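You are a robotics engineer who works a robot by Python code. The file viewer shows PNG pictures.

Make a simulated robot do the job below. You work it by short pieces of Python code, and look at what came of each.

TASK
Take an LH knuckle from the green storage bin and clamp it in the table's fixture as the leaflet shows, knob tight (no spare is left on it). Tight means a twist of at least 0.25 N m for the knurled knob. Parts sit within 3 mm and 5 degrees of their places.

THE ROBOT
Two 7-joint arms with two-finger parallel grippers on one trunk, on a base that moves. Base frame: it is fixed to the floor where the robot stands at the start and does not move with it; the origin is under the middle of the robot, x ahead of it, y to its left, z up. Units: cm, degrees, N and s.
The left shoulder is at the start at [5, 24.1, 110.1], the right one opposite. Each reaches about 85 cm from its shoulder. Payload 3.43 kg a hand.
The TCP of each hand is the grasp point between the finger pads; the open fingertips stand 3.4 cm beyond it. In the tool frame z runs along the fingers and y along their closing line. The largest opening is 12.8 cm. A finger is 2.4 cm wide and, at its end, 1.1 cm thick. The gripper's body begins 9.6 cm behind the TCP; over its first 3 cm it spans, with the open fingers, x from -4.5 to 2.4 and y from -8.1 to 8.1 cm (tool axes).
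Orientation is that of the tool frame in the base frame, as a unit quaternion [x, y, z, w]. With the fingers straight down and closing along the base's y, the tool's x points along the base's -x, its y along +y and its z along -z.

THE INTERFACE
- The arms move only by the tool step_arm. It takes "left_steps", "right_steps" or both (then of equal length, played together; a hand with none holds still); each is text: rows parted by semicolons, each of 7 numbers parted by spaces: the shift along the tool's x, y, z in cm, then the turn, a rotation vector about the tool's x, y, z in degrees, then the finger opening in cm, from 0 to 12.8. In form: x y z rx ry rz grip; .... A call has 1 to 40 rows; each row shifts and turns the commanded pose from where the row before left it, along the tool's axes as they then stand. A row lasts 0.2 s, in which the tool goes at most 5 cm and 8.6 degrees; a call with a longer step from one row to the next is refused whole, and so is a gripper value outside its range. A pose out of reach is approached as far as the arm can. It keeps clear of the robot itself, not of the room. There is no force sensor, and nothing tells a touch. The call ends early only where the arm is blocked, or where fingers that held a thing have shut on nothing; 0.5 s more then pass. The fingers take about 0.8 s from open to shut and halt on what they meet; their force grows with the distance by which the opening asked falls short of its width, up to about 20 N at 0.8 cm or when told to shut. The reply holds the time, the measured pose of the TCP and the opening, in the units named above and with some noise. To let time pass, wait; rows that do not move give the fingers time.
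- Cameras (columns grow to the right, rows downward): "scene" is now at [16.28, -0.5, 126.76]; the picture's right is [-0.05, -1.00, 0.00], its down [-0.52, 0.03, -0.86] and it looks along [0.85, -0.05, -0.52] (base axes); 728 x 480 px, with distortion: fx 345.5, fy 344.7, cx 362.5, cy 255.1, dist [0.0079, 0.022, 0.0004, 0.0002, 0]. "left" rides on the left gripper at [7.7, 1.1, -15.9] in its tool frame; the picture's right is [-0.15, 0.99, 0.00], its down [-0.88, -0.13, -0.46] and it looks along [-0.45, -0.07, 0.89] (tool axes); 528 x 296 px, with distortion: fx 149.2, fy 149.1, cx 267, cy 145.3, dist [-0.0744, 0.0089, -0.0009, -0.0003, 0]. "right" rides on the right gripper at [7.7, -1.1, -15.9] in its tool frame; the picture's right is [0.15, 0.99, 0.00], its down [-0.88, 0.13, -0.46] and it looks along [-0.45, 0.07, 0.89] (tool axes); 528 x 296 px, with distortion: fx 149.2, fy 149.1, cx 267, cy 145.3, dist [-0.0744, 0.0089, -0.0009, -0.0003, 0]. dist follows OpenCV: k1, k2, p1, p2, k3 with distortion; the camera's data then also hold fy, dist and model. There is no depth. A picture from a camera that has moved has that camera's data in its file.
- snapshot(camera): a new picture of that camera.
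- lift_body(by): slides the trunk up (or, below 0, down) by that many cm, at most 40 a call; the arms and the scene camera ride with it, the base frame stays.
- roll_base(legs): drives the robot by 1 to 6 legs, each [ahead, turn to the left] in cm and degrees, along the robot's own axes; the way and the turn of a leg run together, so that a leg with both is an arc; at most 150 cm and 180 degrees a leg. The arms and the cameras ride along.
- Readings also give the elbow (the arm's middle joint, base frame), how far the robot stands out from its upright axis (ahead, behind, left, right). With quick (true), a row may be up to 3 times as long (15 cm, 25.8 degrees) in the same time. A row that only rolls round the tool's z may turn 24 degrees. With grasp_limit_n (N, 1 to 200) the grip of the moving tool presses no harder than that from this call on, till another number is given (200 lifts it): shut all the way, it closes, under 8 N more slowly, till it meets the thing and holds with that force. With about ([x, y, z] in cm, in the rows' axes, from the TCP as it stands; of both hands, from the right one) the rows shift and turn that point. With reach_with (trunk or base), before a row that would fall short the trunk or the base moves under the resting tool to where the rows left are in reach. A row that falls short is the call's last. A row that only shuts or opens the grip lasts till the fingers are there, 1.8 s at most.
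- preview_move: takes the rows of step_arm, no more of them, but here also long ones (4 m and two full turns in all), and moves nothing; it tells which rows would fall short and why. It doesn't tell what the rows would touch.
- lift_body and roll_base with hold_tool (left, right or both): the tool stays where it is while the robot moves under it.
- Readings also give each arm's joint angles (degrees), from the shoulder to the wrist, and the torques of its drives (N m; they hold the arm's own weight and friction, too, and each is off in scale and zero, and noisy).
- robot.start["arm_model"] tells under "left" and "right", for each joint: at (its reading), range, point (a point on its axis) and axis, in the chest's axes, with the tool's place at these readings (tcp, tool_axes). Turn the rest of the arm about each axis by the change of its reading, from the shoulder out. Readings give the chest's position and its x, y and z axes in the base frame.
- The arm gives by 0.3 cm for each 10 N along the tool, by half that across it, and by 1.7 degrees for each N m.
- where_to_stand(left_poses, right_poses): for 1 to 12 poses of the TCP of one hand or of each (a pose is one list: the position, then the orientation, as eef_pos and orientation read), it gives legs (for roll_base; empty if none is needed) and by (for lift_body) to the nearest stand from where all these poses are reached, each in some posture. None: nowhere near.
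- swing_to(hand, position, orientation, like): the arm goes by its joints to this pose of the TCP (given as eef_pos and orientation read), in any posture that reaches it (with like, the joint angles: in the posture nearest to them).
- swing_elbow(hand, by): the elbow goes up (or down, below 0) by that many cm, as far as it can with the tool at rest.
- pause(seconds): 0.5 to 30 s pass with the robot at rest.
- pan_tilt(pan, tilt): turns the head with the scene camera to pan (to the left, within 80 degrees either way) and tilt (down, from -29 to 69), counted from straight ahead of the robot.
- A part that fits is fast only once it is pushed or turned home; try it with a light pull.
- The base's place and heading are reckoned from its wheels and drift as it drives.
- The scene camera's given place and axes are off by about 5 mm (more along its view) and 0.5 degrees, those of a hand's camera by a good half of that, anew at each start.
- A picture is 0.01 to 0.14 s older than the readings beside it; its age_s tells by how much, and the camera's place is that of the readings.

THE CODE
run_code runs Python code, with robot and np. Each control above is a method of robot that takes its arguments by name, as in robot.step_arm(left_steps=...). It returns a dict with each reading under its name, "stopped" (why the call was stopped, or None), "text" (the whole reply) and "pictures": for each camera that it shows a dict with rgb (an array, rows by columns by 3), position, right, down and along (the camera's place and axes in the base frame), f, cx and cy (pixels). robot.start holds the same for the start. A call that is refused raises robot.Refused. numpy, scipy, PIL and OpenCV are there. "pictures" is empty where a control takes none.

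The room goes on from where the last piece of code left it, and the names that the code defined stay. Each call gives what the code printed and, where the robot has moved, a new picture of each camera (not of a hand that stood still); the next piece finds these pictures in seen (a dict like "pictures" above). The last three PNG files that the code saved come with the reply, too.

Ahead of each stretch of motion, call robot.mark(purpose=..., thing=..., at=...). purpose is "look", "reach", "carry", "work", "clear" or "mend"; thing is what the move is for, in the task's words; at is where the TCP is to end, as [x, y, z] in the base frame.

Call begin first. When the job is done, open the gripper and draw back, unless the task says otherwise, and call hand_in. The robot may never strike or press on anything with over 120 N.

Request:
begin()

```text
The code runs in /workdir/runs/start0.
t: 0.0
left_eef_pos: [43.36, 7.48, 119.71]
left_orientation: [-0.001, 1.0, 0.001, 0.0]
left_width: 12.8
left_joint angles: [129.6, 14.1, -87.7, 65.6, -57.5, 115.2, -120.2]
left_joint torques: [13.72, 1.4, 4.18, -1.56, 0.05, 0.01, 0.01]
left_elbow: [28.41, 29.67, 129.85]
right_eef_pos: [38.01, -22.31, 123.7]
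right_orientation: [0.001, 1.0, 0.0, 0.0]
right_width: 12.82
right_joint angles: [-25.4, 146.7, 63.5, 78.5, 138.7, -113.4, 42.9]
right_joint torques: [8.2, 2.64, 4.03, -4.41, -0.03, 0.0, 0.03]
right_elbow: [17.15, -39.61, 134.09]
trunk travel left (down, up): [-27.2, 12.9]
robot x, y, heading: [-0.17, -0.24, 0.1]
stands out: [48.1, 28.0, 36.1, 47.0]
chest position: [0.03, -0.06, 110.23]
chest axes: [[1.0, 0.0, 0.0], [0.0, 1.0, 0.0], [0.0, 0.0, 1.0]]
head pan, tilt: [-3.1, 31.2]
at 0 s; pictures: scene, right, left
```

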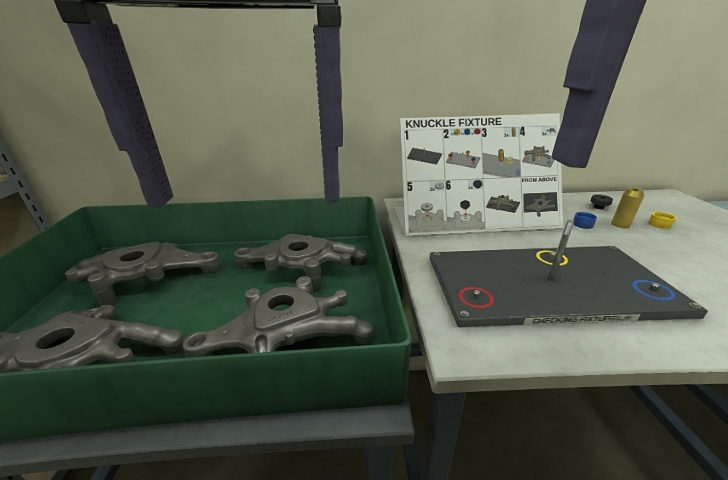

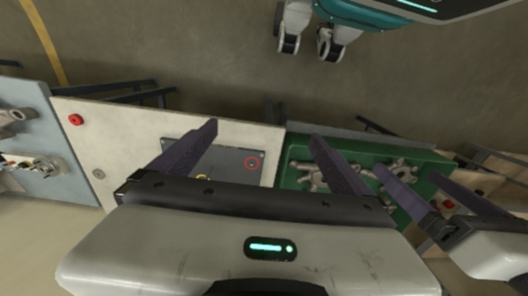

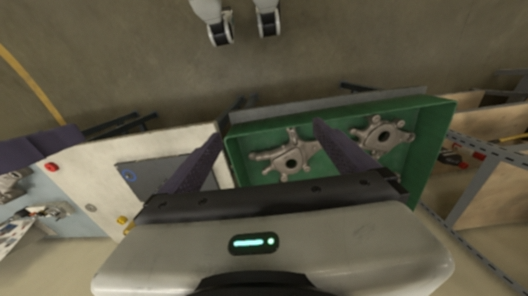

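```python
from PIL import Image
import cv2
print(robot.start.keys())
print(robot.start['pictures']['scene'].keys())
for k,v in robot.start['pictures']['scene'].items():
    if k!='rgb': print(k,v)
print(robot.start['arm_model'])
def crop(p,box,name,s=4):
    im=Image.fromarray(p['rgb'] if isinstance(p,dict) else p).crop(box)
    im=im.resize((int(im.width*s),int(im.height*s)),Image.BICUBIC); im.save(name)
crop(robot.start['pictures']['scene'],(390,105,580,245),'a.png',6)
crop(robot.start['pictures']['scene'],(410,170,728,340),'b.png',4)
crop(robot.start['pictures']['scene'],(0,200,420,400),'c.png',3)
```

```text
dict_keys(['stopped', 'text', 't', 'left_eef_pos', 'left_orientation', 'left_width', 'left_joint angles', 'left_joint torques', 'left_elbow', 'right_eef_pos', 'right_orientation', 'right_width', 'right_joint angles', 'right_joint torques', 'right_elbow', 'trunk travel left (down, up)', 'robot x, y, heading', 'stands out', 'chest position', 'chest axes', 'head pan, tilt', 'pictures', 'arm_model'])
dict_keys(['position', 'right', 'down', 'along', 'f', 'cx', 'cy', 'fy', 'dist', 'model', 'age_s', 'rgb'])
position [ 16.28  -0.5  126.76]
right [-0.0541 -0.9985  0.    ]
down [-0.517   0.028  -0.8555]
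along [ 0.8543 -0.0463 -0.5178]
f 345.5
cx 362.5
cy 255.1
fy 344.7
dist [0.0079 0.022  0.0004 0.0002 0.    ]
model radial
age_s 0.031
{'left': {'at': [129.6, 14.14, -87.68, 65.63, -57.53, 115.16, -120.25], 'range': [[-66.0, 170.0], [-23.0, 147.0], [-147.0, 147.0], [2.0, 144.0], [-164.0, 164.0], [-115.0, 115.0], [-172.0, 172.0]], 'point': [[5.0, 17.68, 0.0], [5.0, 24.12, 0.0], [11.95, 26.39, 5.75], [28.49, 29.75, 19.54], [34.09, 23.49, 24.59], [43.39, 7.54, 33.27], [43.39, 7.54, 27.77]], 'axis': [[0.0, -1.0, 0.0], [-0.6375, 0.0, 0.7705], [-0.7471, -0.2443, -0.6182], [0.6446, -0.0393, -0.7635], [-0.4561, 0.7818, -0.4253], [0.8638, 0.5039, 0.0], [-0.0001, 0.0001, 1.0]], 'slides': [False, False, False, False, False, False, False], 'tcp': [43.4, 7.54, 9.67], 'tool_axes': [[-1.0, -0.0002, -0.0001], [-0.0002, 1.0, -0.0001], [0.0001, -0.0001, -1.0]]}, 'right': {'at': [-25.37, 146.67, 63.48, 78.46, 138.71, -113.44, 42.85], 'range': [[-66.0, 170.0], [-23.0, 147.0], [-147.0, 147.0], [2.0, 144.0], [-164.0, 164.0], [-115.0, 115.0], [-172.0, 172.0]], 'point': [[5.0, -17.67, 0.0], [5.0, -24.11, 0.0], [8.33, -29.22, 7.02], [17.32, -39.65, 23.91], [24.24, -35.05, 29.12], [37.98, -22.35, 37.25], [37.98, -22.35, 31.75]], 'axis': [[0.0, -1.0, 0.0], [-0.9036, 0.0, 0.4284], [0.358, -0.5494, 0.755], [-0.7034, 0.3731, 0.605], [0.6733, 0.6226, 0.3988], [0.6789, -0.7342, 0.0001], [0.0008, 0.0006, -1.0]], 'slides': [False, False, False, False, False, False, False], 'tcp': [38.0, -22.34, 13.65], 'tool_axes': [[-1.0, 0.0017, -0.0008], [0.0017, 1.0, 0.0006], [0.0008, 0.0006, -1.0]]}}
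at 0 s; pictures: a.png, b.png, c.png
```

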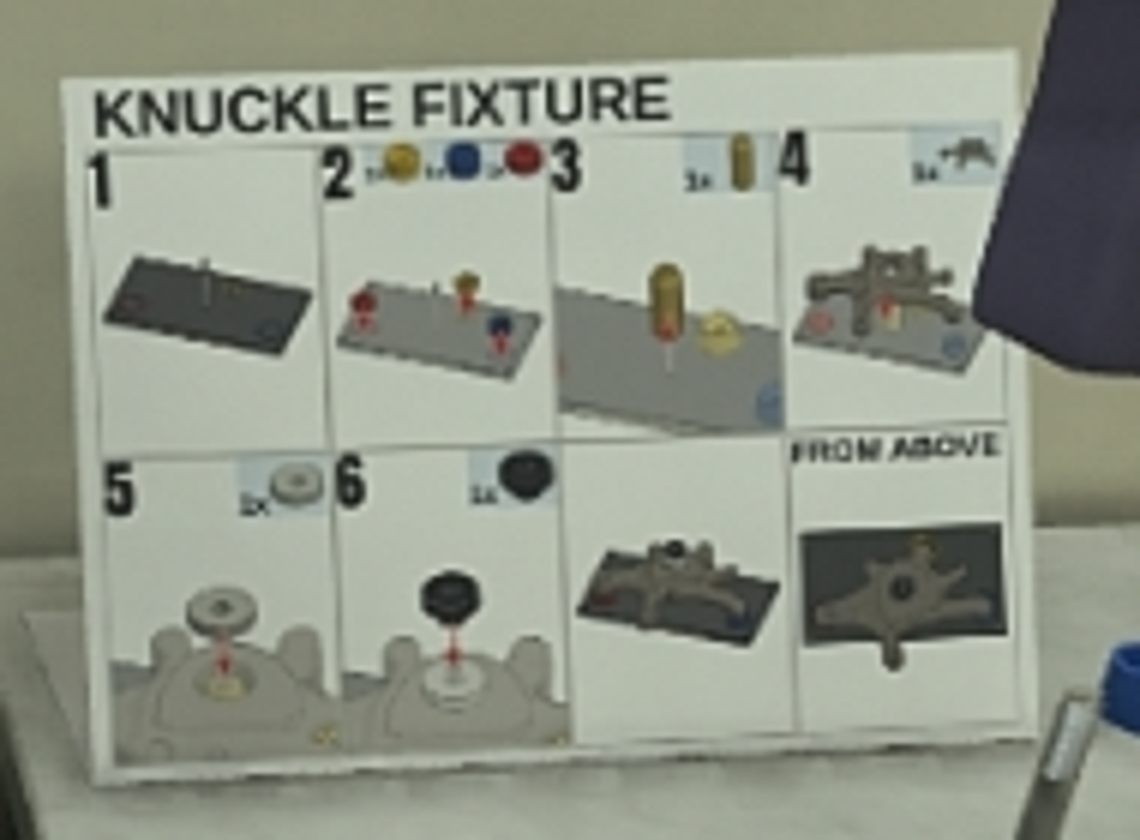

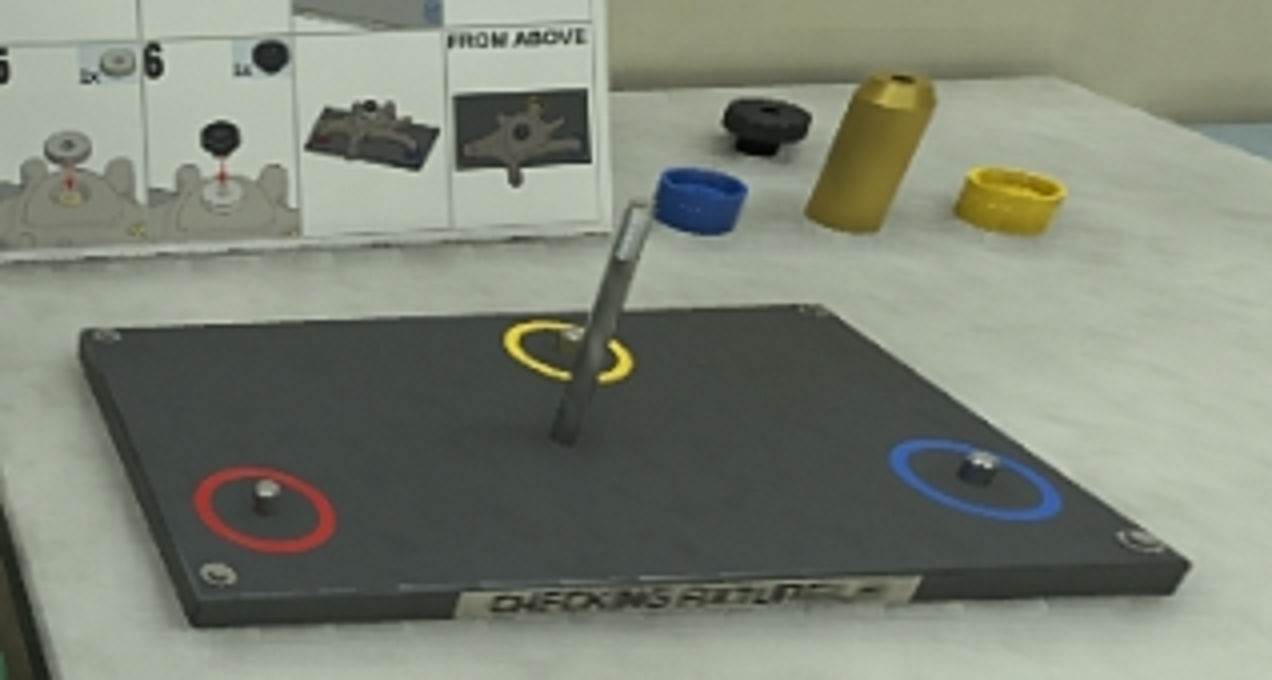

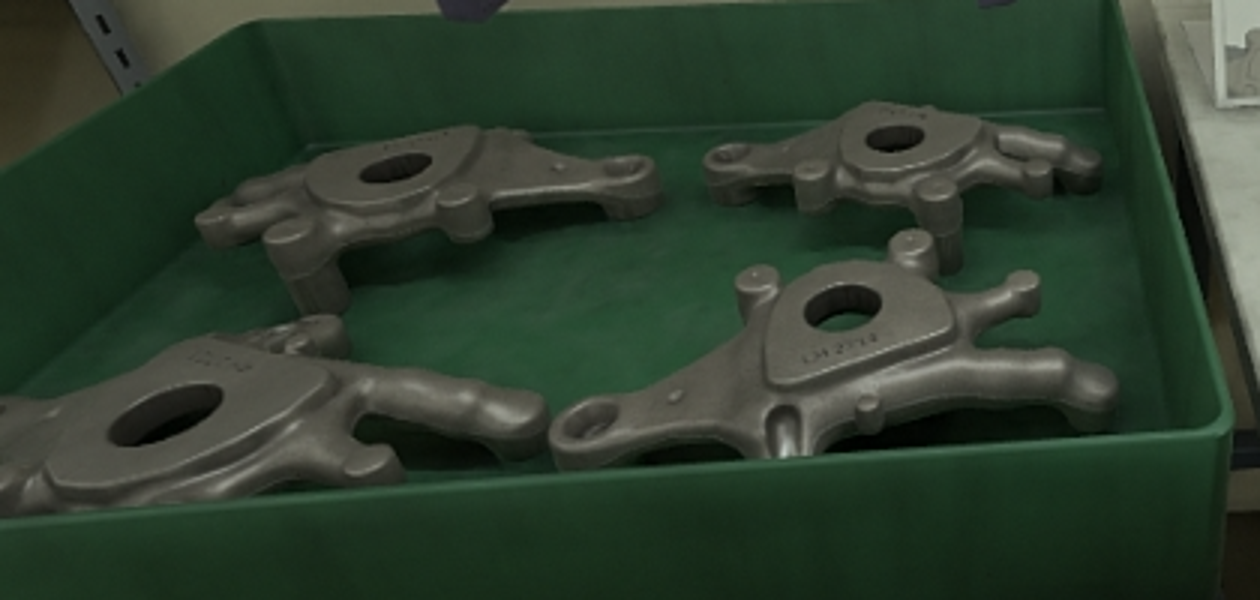

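```python
S0=robot.start['pictures']
crop(S0['right'],(0,60,300,240),'a.png',4)
crop(S0['left'],(200,80,470,220),'b.png',5)
robot.mark(purpose="look",thing="fixture parts on the table",at=[38.01,-22.31,123.7])
r=robot.pan_tilt(pan=-35,tilt=36)
print(r['text'])
S1=r['pictures']
```

```text
t: 1.4
left_eef_pos: [43.36, 7.48, 119.71]
left_orientation: [-0.001, 1.0, 0.001, 0.0]
left_width: 12.8
left_joint angles: [129.6, 14.1, -87.7, 65.6, -57.5, 115.2, -120.2]
left_joint torques: [13.59, 1.23, 3.93, -1.56, 0.04, 0.03, -0.02]
left_elbow: [28.41, 29.67, 129.85]
right_eef_pos: [38.01, -22.31, 123.7]
right_orientation: [0.001, 1.0, 0.0, 0.0]
right_width: 12.82
right_joint angles: [-25.4, 146.7, 63.5, 78.5, 138.7, -113.4, 42.9]
right_joint torques: [8.24, 2.6, 4.17, -4.4, -0.05, -0.02, 0.02]
right_elbow: [17.15, -39.61, 134.09]
trunk travel left (down, up): [-27.2, 12.9]
robot x, y, heading: [-0.17, -0.24, 0.1]
stands out: [48.1, 28.0, 36.1, 47.0]
chest position: [0.03, -0.06, 110.23]
chest axes: [[1.0, 0.0, 0.0], [0.0, 1.0, 0.0], [0.0, 0.0, 1.0]]
head pan, tilt: [-35.0, 36.0]
at 1 s; pictures: scene, a.png, b.png
```

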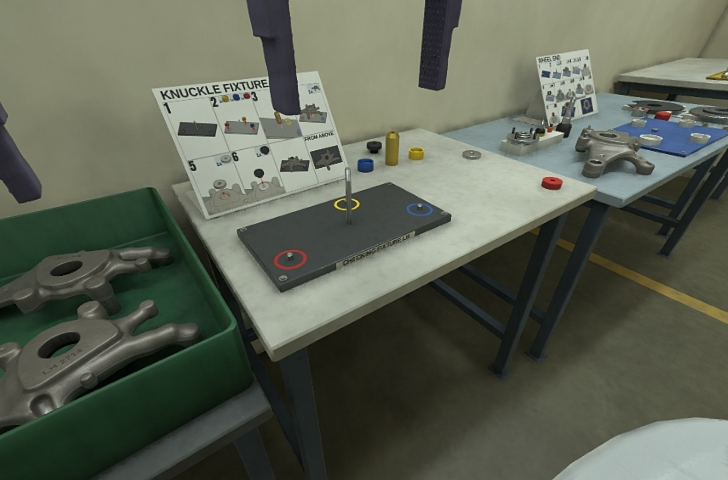

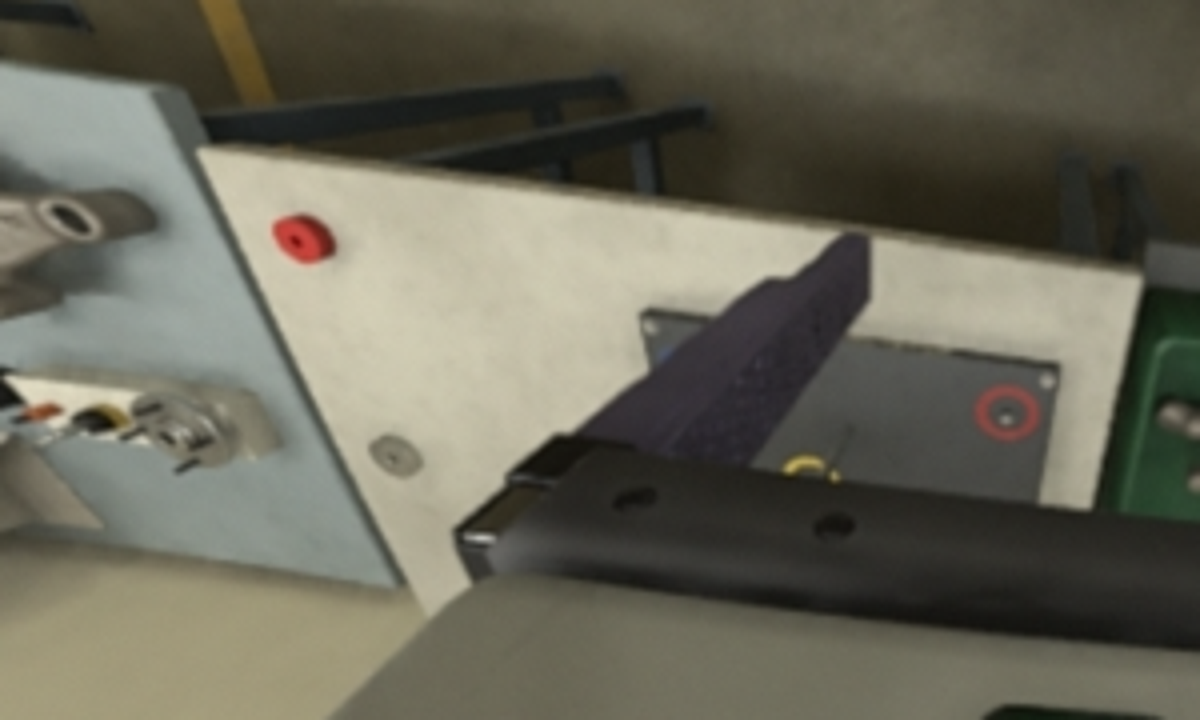

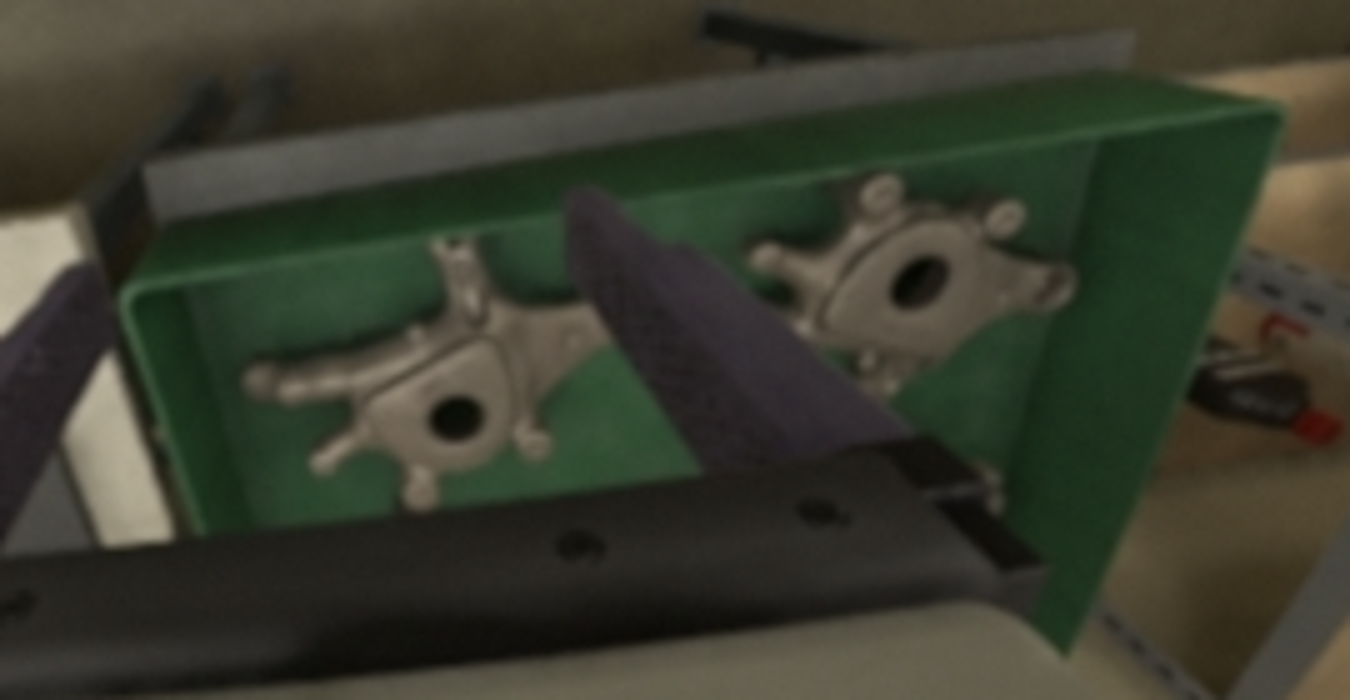

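```python
def snap(cam,n=1):
    ps=[robot.snapshot(camera=cam)['pictures'][cam] for i in range(n)]
    p=dict(ps[-1]); 
    p['rgb']=np.clip(np.mean([q['rgb'].astype(float) for q in ps],0).round(),0,255).astype(np.uint8)
    for k in ['position','right','down','along']: p[k]=np.mean([q[k] for q in ps],0)
    return p
s1=snap('scene',6); r1=snap('right',6); l1=snap('left',6)
print({k:v for k,v in s1.items() if k!='rgb'})
print({k:v for k,v in r1.items() if k!='rgb'})
print(robot.snapshot(camera='scene')['text'])
crop(s1,(140,60,360,230),'a.png',6)
crop(s1,(330,115,580,205),'b.png',6)
crop(s1,(0,230,230,450),'c.png',5)
```

```text
{'position': array([ 14.39,  -5.19, 125.98]), 'right': array([-0.5742, -0.8187,  0.    ]), 'down': array([-0.4815,  0.3377, -0.8087]), 'along': array([ 0.6621, -0.4644, -0.5882]), 'f': 345.5, 'cx': 362.5, 'cy': 255.1, 'fy': 344.7, 'dist': array([0.0079, 0.022 , 0.0004, 0.0002, 0.    ]), 'model': 'radial', 'age_s': 0.036}
{'position': array([ 30.24, -23.34, 139.64]), 'right': array([-0.1454,  0.9894,  0.001 ]), 'down': array([0.8806, 0.129 , 0.456 ]), 'along': array([ 0.451 ,  0.0672, -0.8899]), 'f': 149.2, 'cx': 267.0, 'cy': 145.3, 'fy': 149.1, 'dist': array([-0.0744,  0.0089, -0.0009, -0.0003,  0.    ]), 'model': 'radial', 'age_s': 0.051}
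taken
at 1 s; pictures: a.png, b.png, c.png
```

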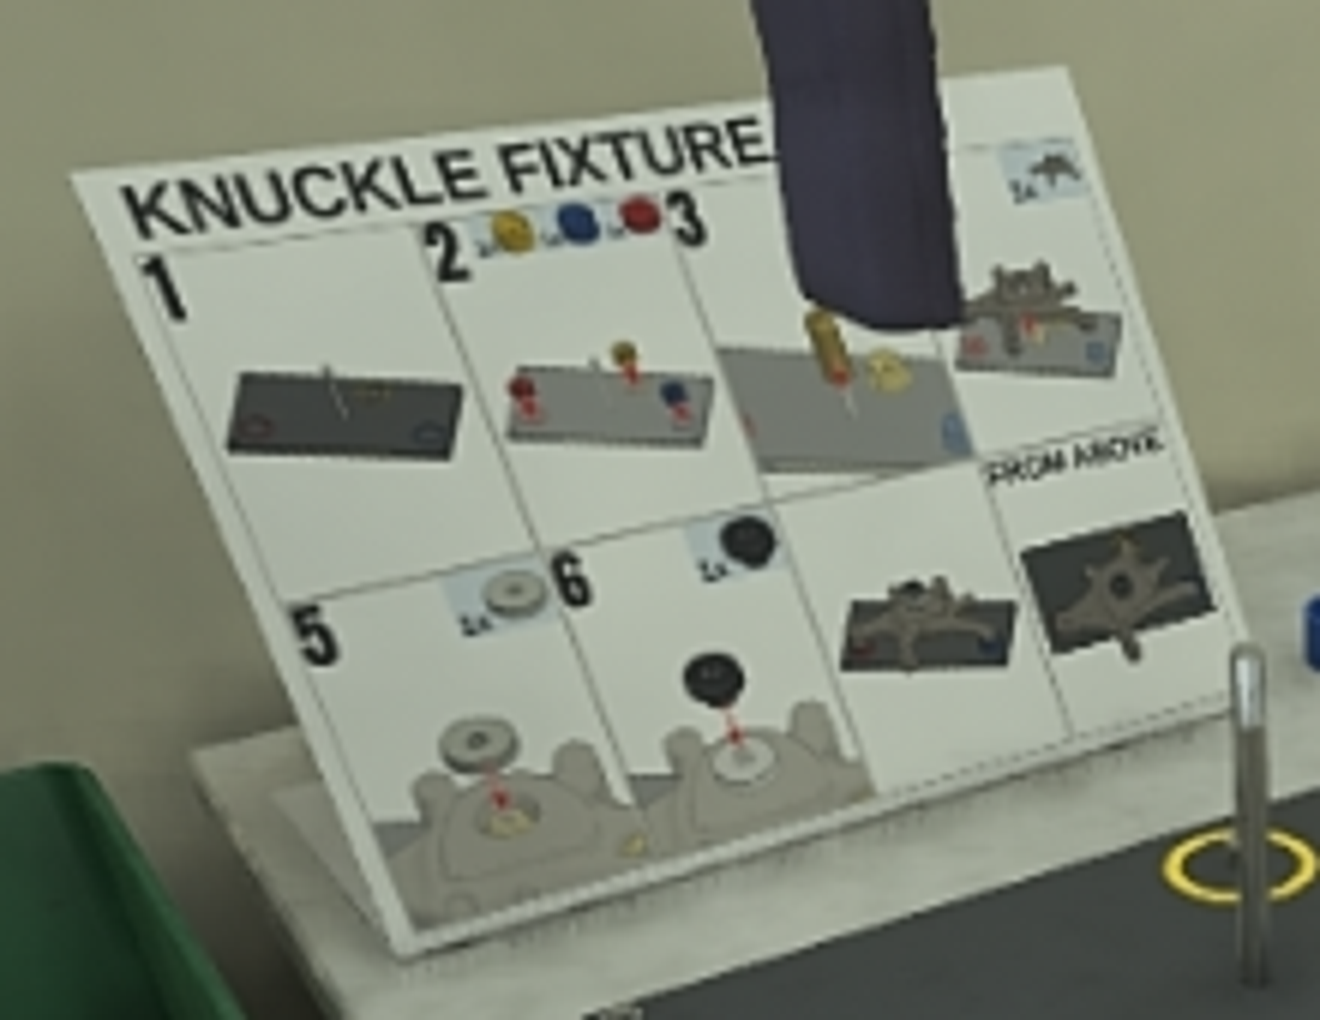

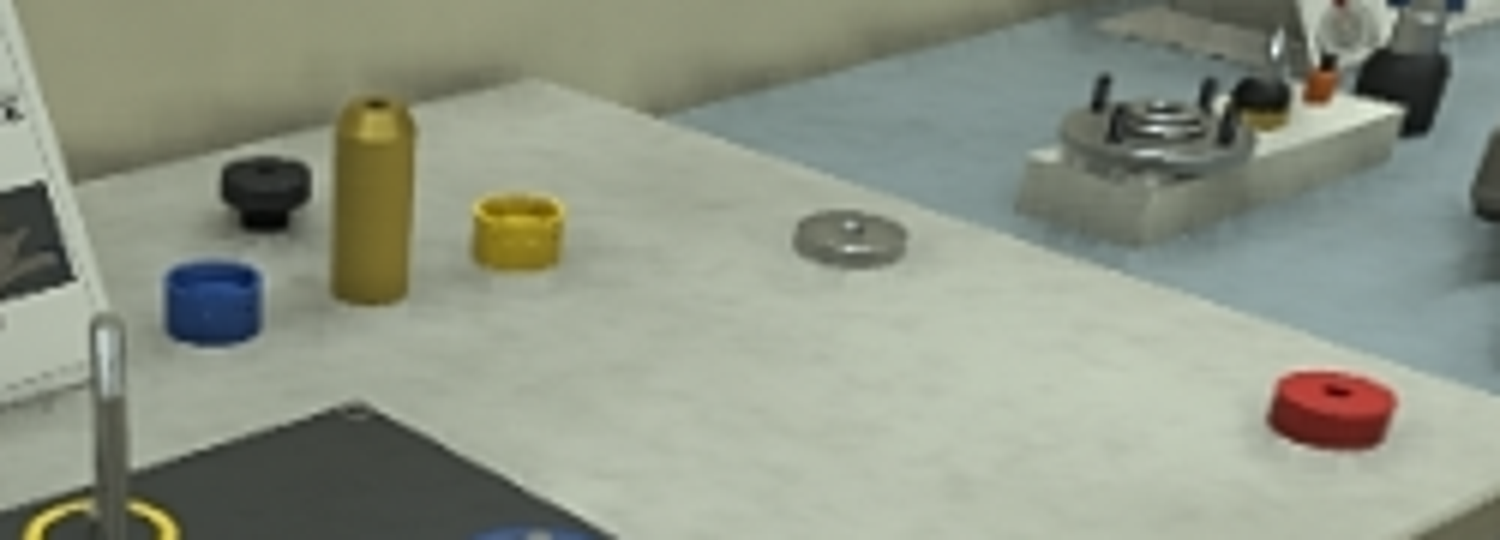

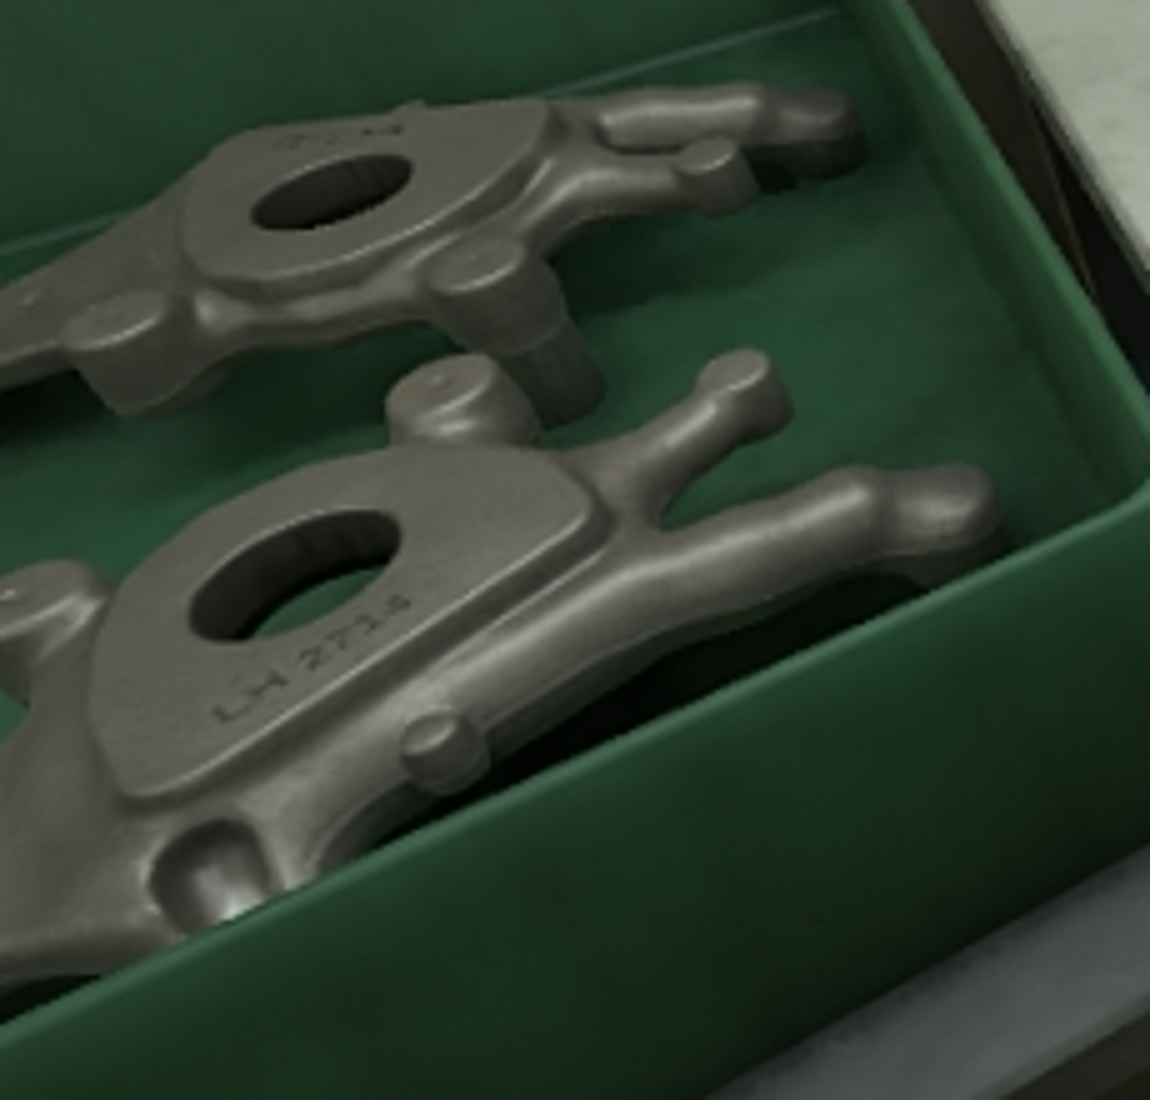

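```python
from scipy.spatial.transform import Rotation as Rot
from scipy.optimize import least_squares
from PIL import ImageDraw
np.set_printoptions(precision=2,suppress=True,linewidth=150)
def KD(p): return np.array([[p['f'],0,p['cx']],[0,p['fy'],p['cy']],[0,0,1.]]),np.array(p['dist'],float)
def Rc(p): return np.array([p['right'],p['down'],p['along']],float).T
def ray(p,u,v):
    K,D=KD(p); q=cv2.undistortPointsIter(np.array([[[u,v]]],float),K,D,None,None,(3,100,1e-10))[0,0]
    d=Rc(p)@np.array([q[0],q[1],1]); return np.array(p['position'],float),d/np.linalg.norm(d)
def proj(p,X):
    X=np.atleast_2d(np.array(X,float)); c=(X-p['position'])@Rc(p)
    x=c[:,0]/c[:,2]; y=c[:,1]/c[:,2]; k1,k2,p1,p2,k3=p['dist']; r2=x*x+y*y; g=1+k1*r2+k2*r2*r2+k3*r2**3
    xd=x*g+2*p1*x*y+p2*(r2+2*x*x); yd=y*g+p1*(r2+2*y*y)+2*p2*x*y
    return np.stack([p['f']*xd+p['cx'],p['fy']*yd+p['cy']],1)
def onz(p,u,v,z):
    o,d=ray(p,u,v); return o+d*(z-o[2])/d[2]
def tri(*obs):
    A=np.zeros((3,3));b=np.zeros(3)
    for p,u,v in obs:
        o,d=ray(p,u,v); M=np.eye(3)-np.outer(d,d); A+=M;b+=M@o
    X=np.linalg.solve(A,b); return X,[np.round(proj(p,X)[0]-[u,v],1).tolist() for p,u,v in obs]
def gcrop(p,box,name,s=8,step=10,curves=None,gain=1.0,gamma=1.0):
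    a=p['rgb'] if isinstance(p,dict) else p
    a=np.clip(255*(a/255.*gain)**gamma,0,255).astype(np.uint8)
    im=Image.fromarray(a).crop(box); im=im.resize((im.width*s,im.height*s),Image.BICUBIC); d=ImageDraw.Draw(im)
    if step:
        for u in range(-(-box[0]//step)*step,box[2],step):
            x=(u-box[0]+.5)*s; d.line([x,0,x,8],fill='cyan'); d.text((x+2,8),str(u),fill='cyan')
            for v in range(-(-box[1]//step)*step,box[3],step):
                y=(v-box[1]+.5)*s; d.ellipse([x-1,y-1,x+1,y+1],fill='cyan')
        for v in range(-(-box[1]//step)*step,box[3],step):
            y=(v-box[1]+.5)*s; d.line([0,y,8,y],fill='cyan'); d.text((10,y-5),str(v),fill='cyan')
    for c in curves or []:
        col='magenta'
        if isinstance(c,tuple): c,col=c
        q=(proj(p,c)-box[:2]+.5)*s
        if len(q)==1: x,y=q[0]; d.line([x-5,y,x+5,y],fill=col); d.line([x,y-5,x,y+5],fill=col)
        else: d.line([tuple(a) for a in q],fill=col)
    if name: im.save(name)
    return im
s0=S0['scene']
gcrop(s0,(420,180,720,335),'a.png',5)
gcrop(s1,(230,125,470,300),'b.png',6)
gcrop(r1,(40,85,295,200),'c.png',6)
```

```text
at 1 s; pictures: a.png, b.png, c.png
```

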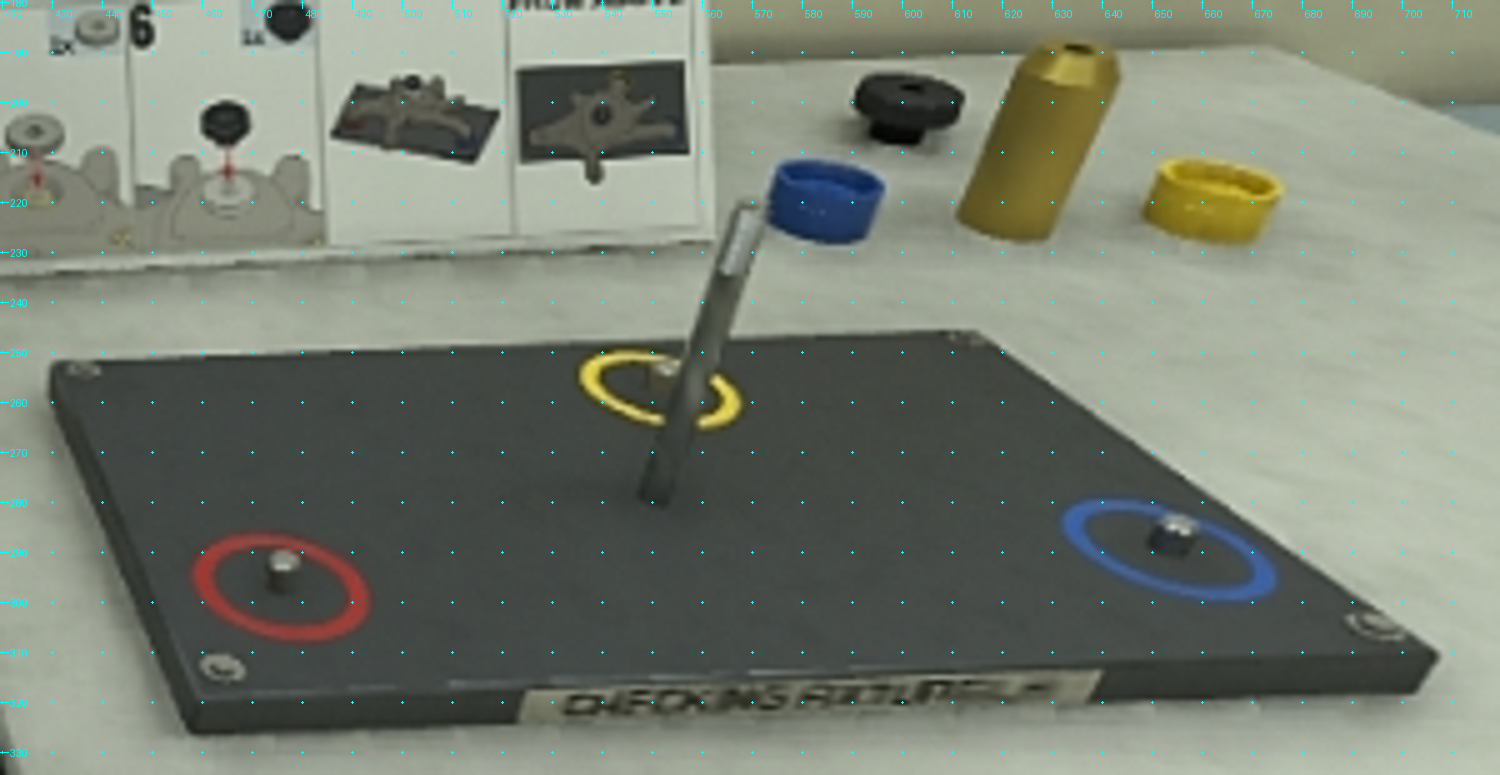

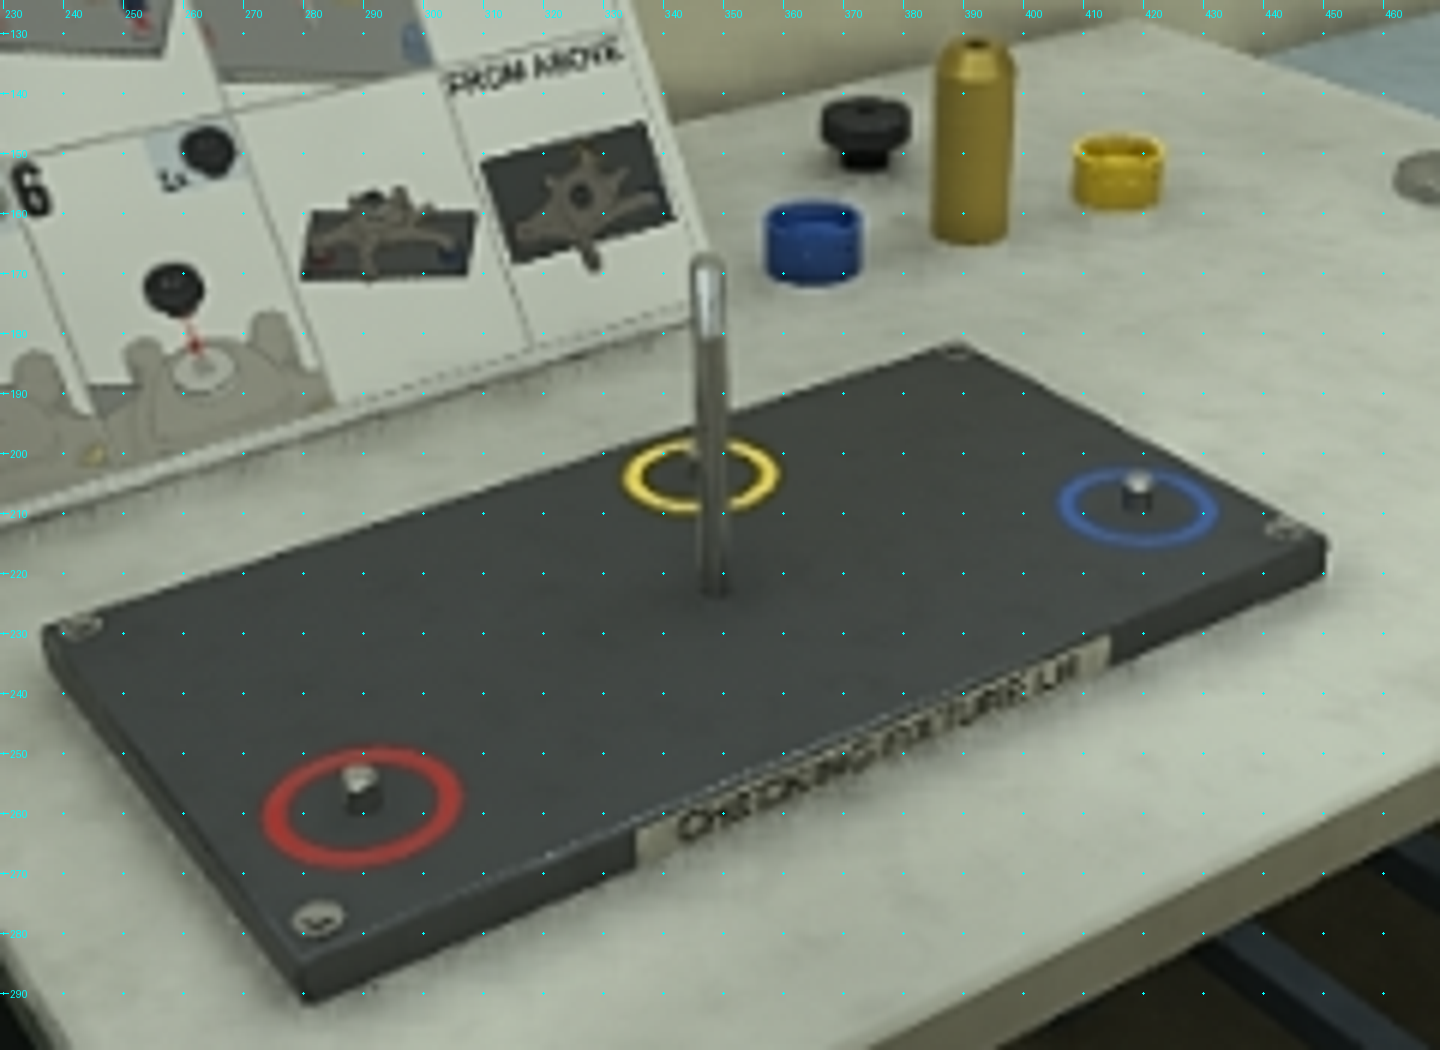

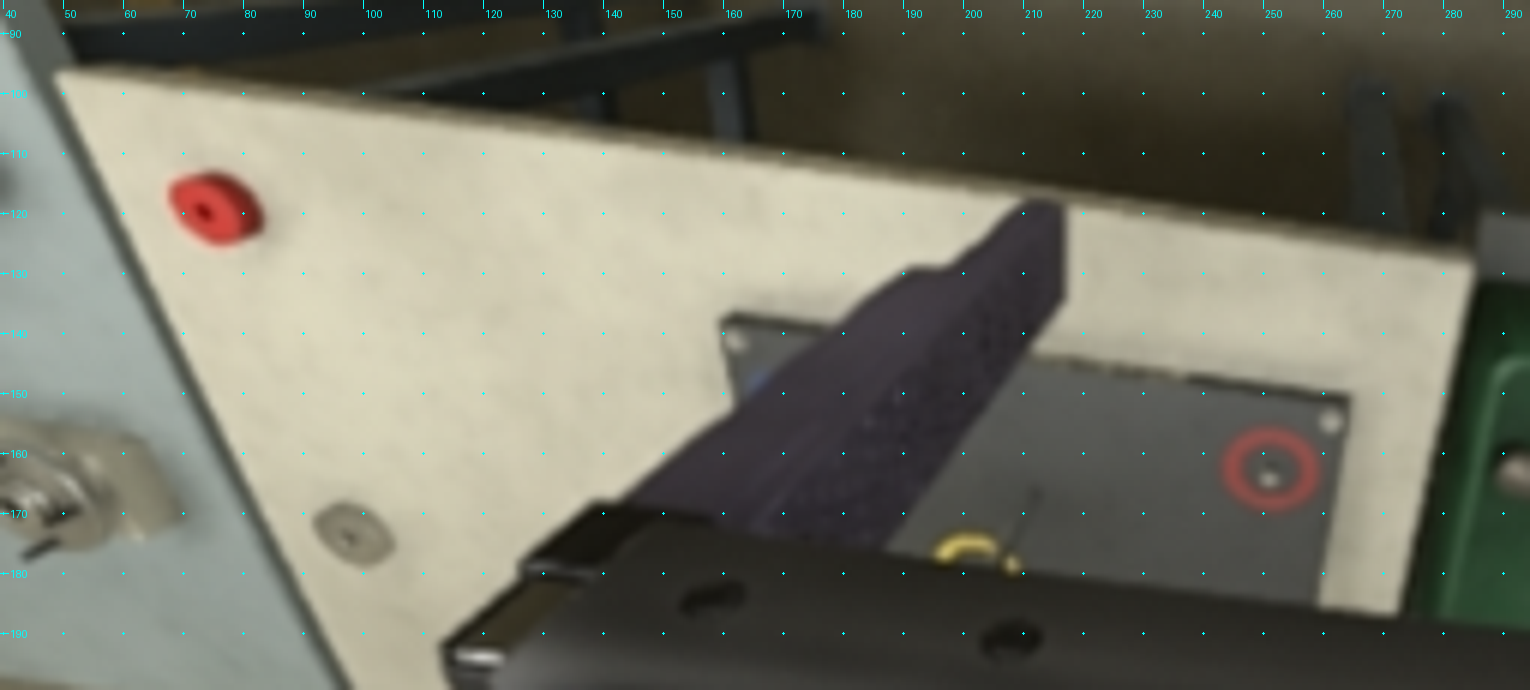

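```python
print('red ring',tri((s0,475.7,296.8),(s1,289.8,258.8),(r1,251.2,162.6)))
print('red pin top',tri((s0,476.2,291.5),(s1,289.2,254),(r1,251.0,164.2)))
print('screw FL',tri((s0,464,313),(s1,282.4,277.3),(r1,261.2,154.7)))
print('screw FR',tri((s0,694.5,304),(s1,443.3,212),(r1,161.7,141.1)))
print('red top',tri((s1,552.2,179.6),(r1,73.4,119.8)))
print('washer',tri((s1,471.6,152.3),(r1,97.8,173.8)))
print('table FL',tri((s0,433,383),(s1,272,349),(r1,285,128)))
gcrop(l1,(0,115,250,250),'a.png',6)
gcrop(l1,(215,85,465,220),'b.png',6)
gcrop(s0,(170,225,440,400),'c.png',5)
```

```text
red ring (array([ 66.88, -24.72,  85.87]), [[0.1, 1.2], [0.2, -0.8], [0.2, 0.2]])
red pin top (array([ 66.94, -24.7 ,  87.03]), [[0.4, 1.5], [-0.2, -0.9], [0.2, 0.3]])
screw FL (array([ 62.13, -20.99,  86.16]), [[0.3, 1.1], [-0.1, -0.7], [0.1, 0.2]])
screw FR (array([ 61.69, -61.64,  86.89]), [[1.5, 1.8], [1.0, -0.7], [0.9, 0.9]])
red top (array([ 57.23, -99.18,  86.9 ]), [[1.8, -0.2], [1.1, 0.7]])
washer (array([  86.17, -100.59,   85.89]), [[1.6, -0.0], [1.0, 0.6]])
table FL (array([ 49.94, -13.15,  83.71]), [[2.1, -0.2], [-1.8, 1.4], [-0.0, 0.1]])
at 1 s; pictures: a.png, b.png, c.png
```

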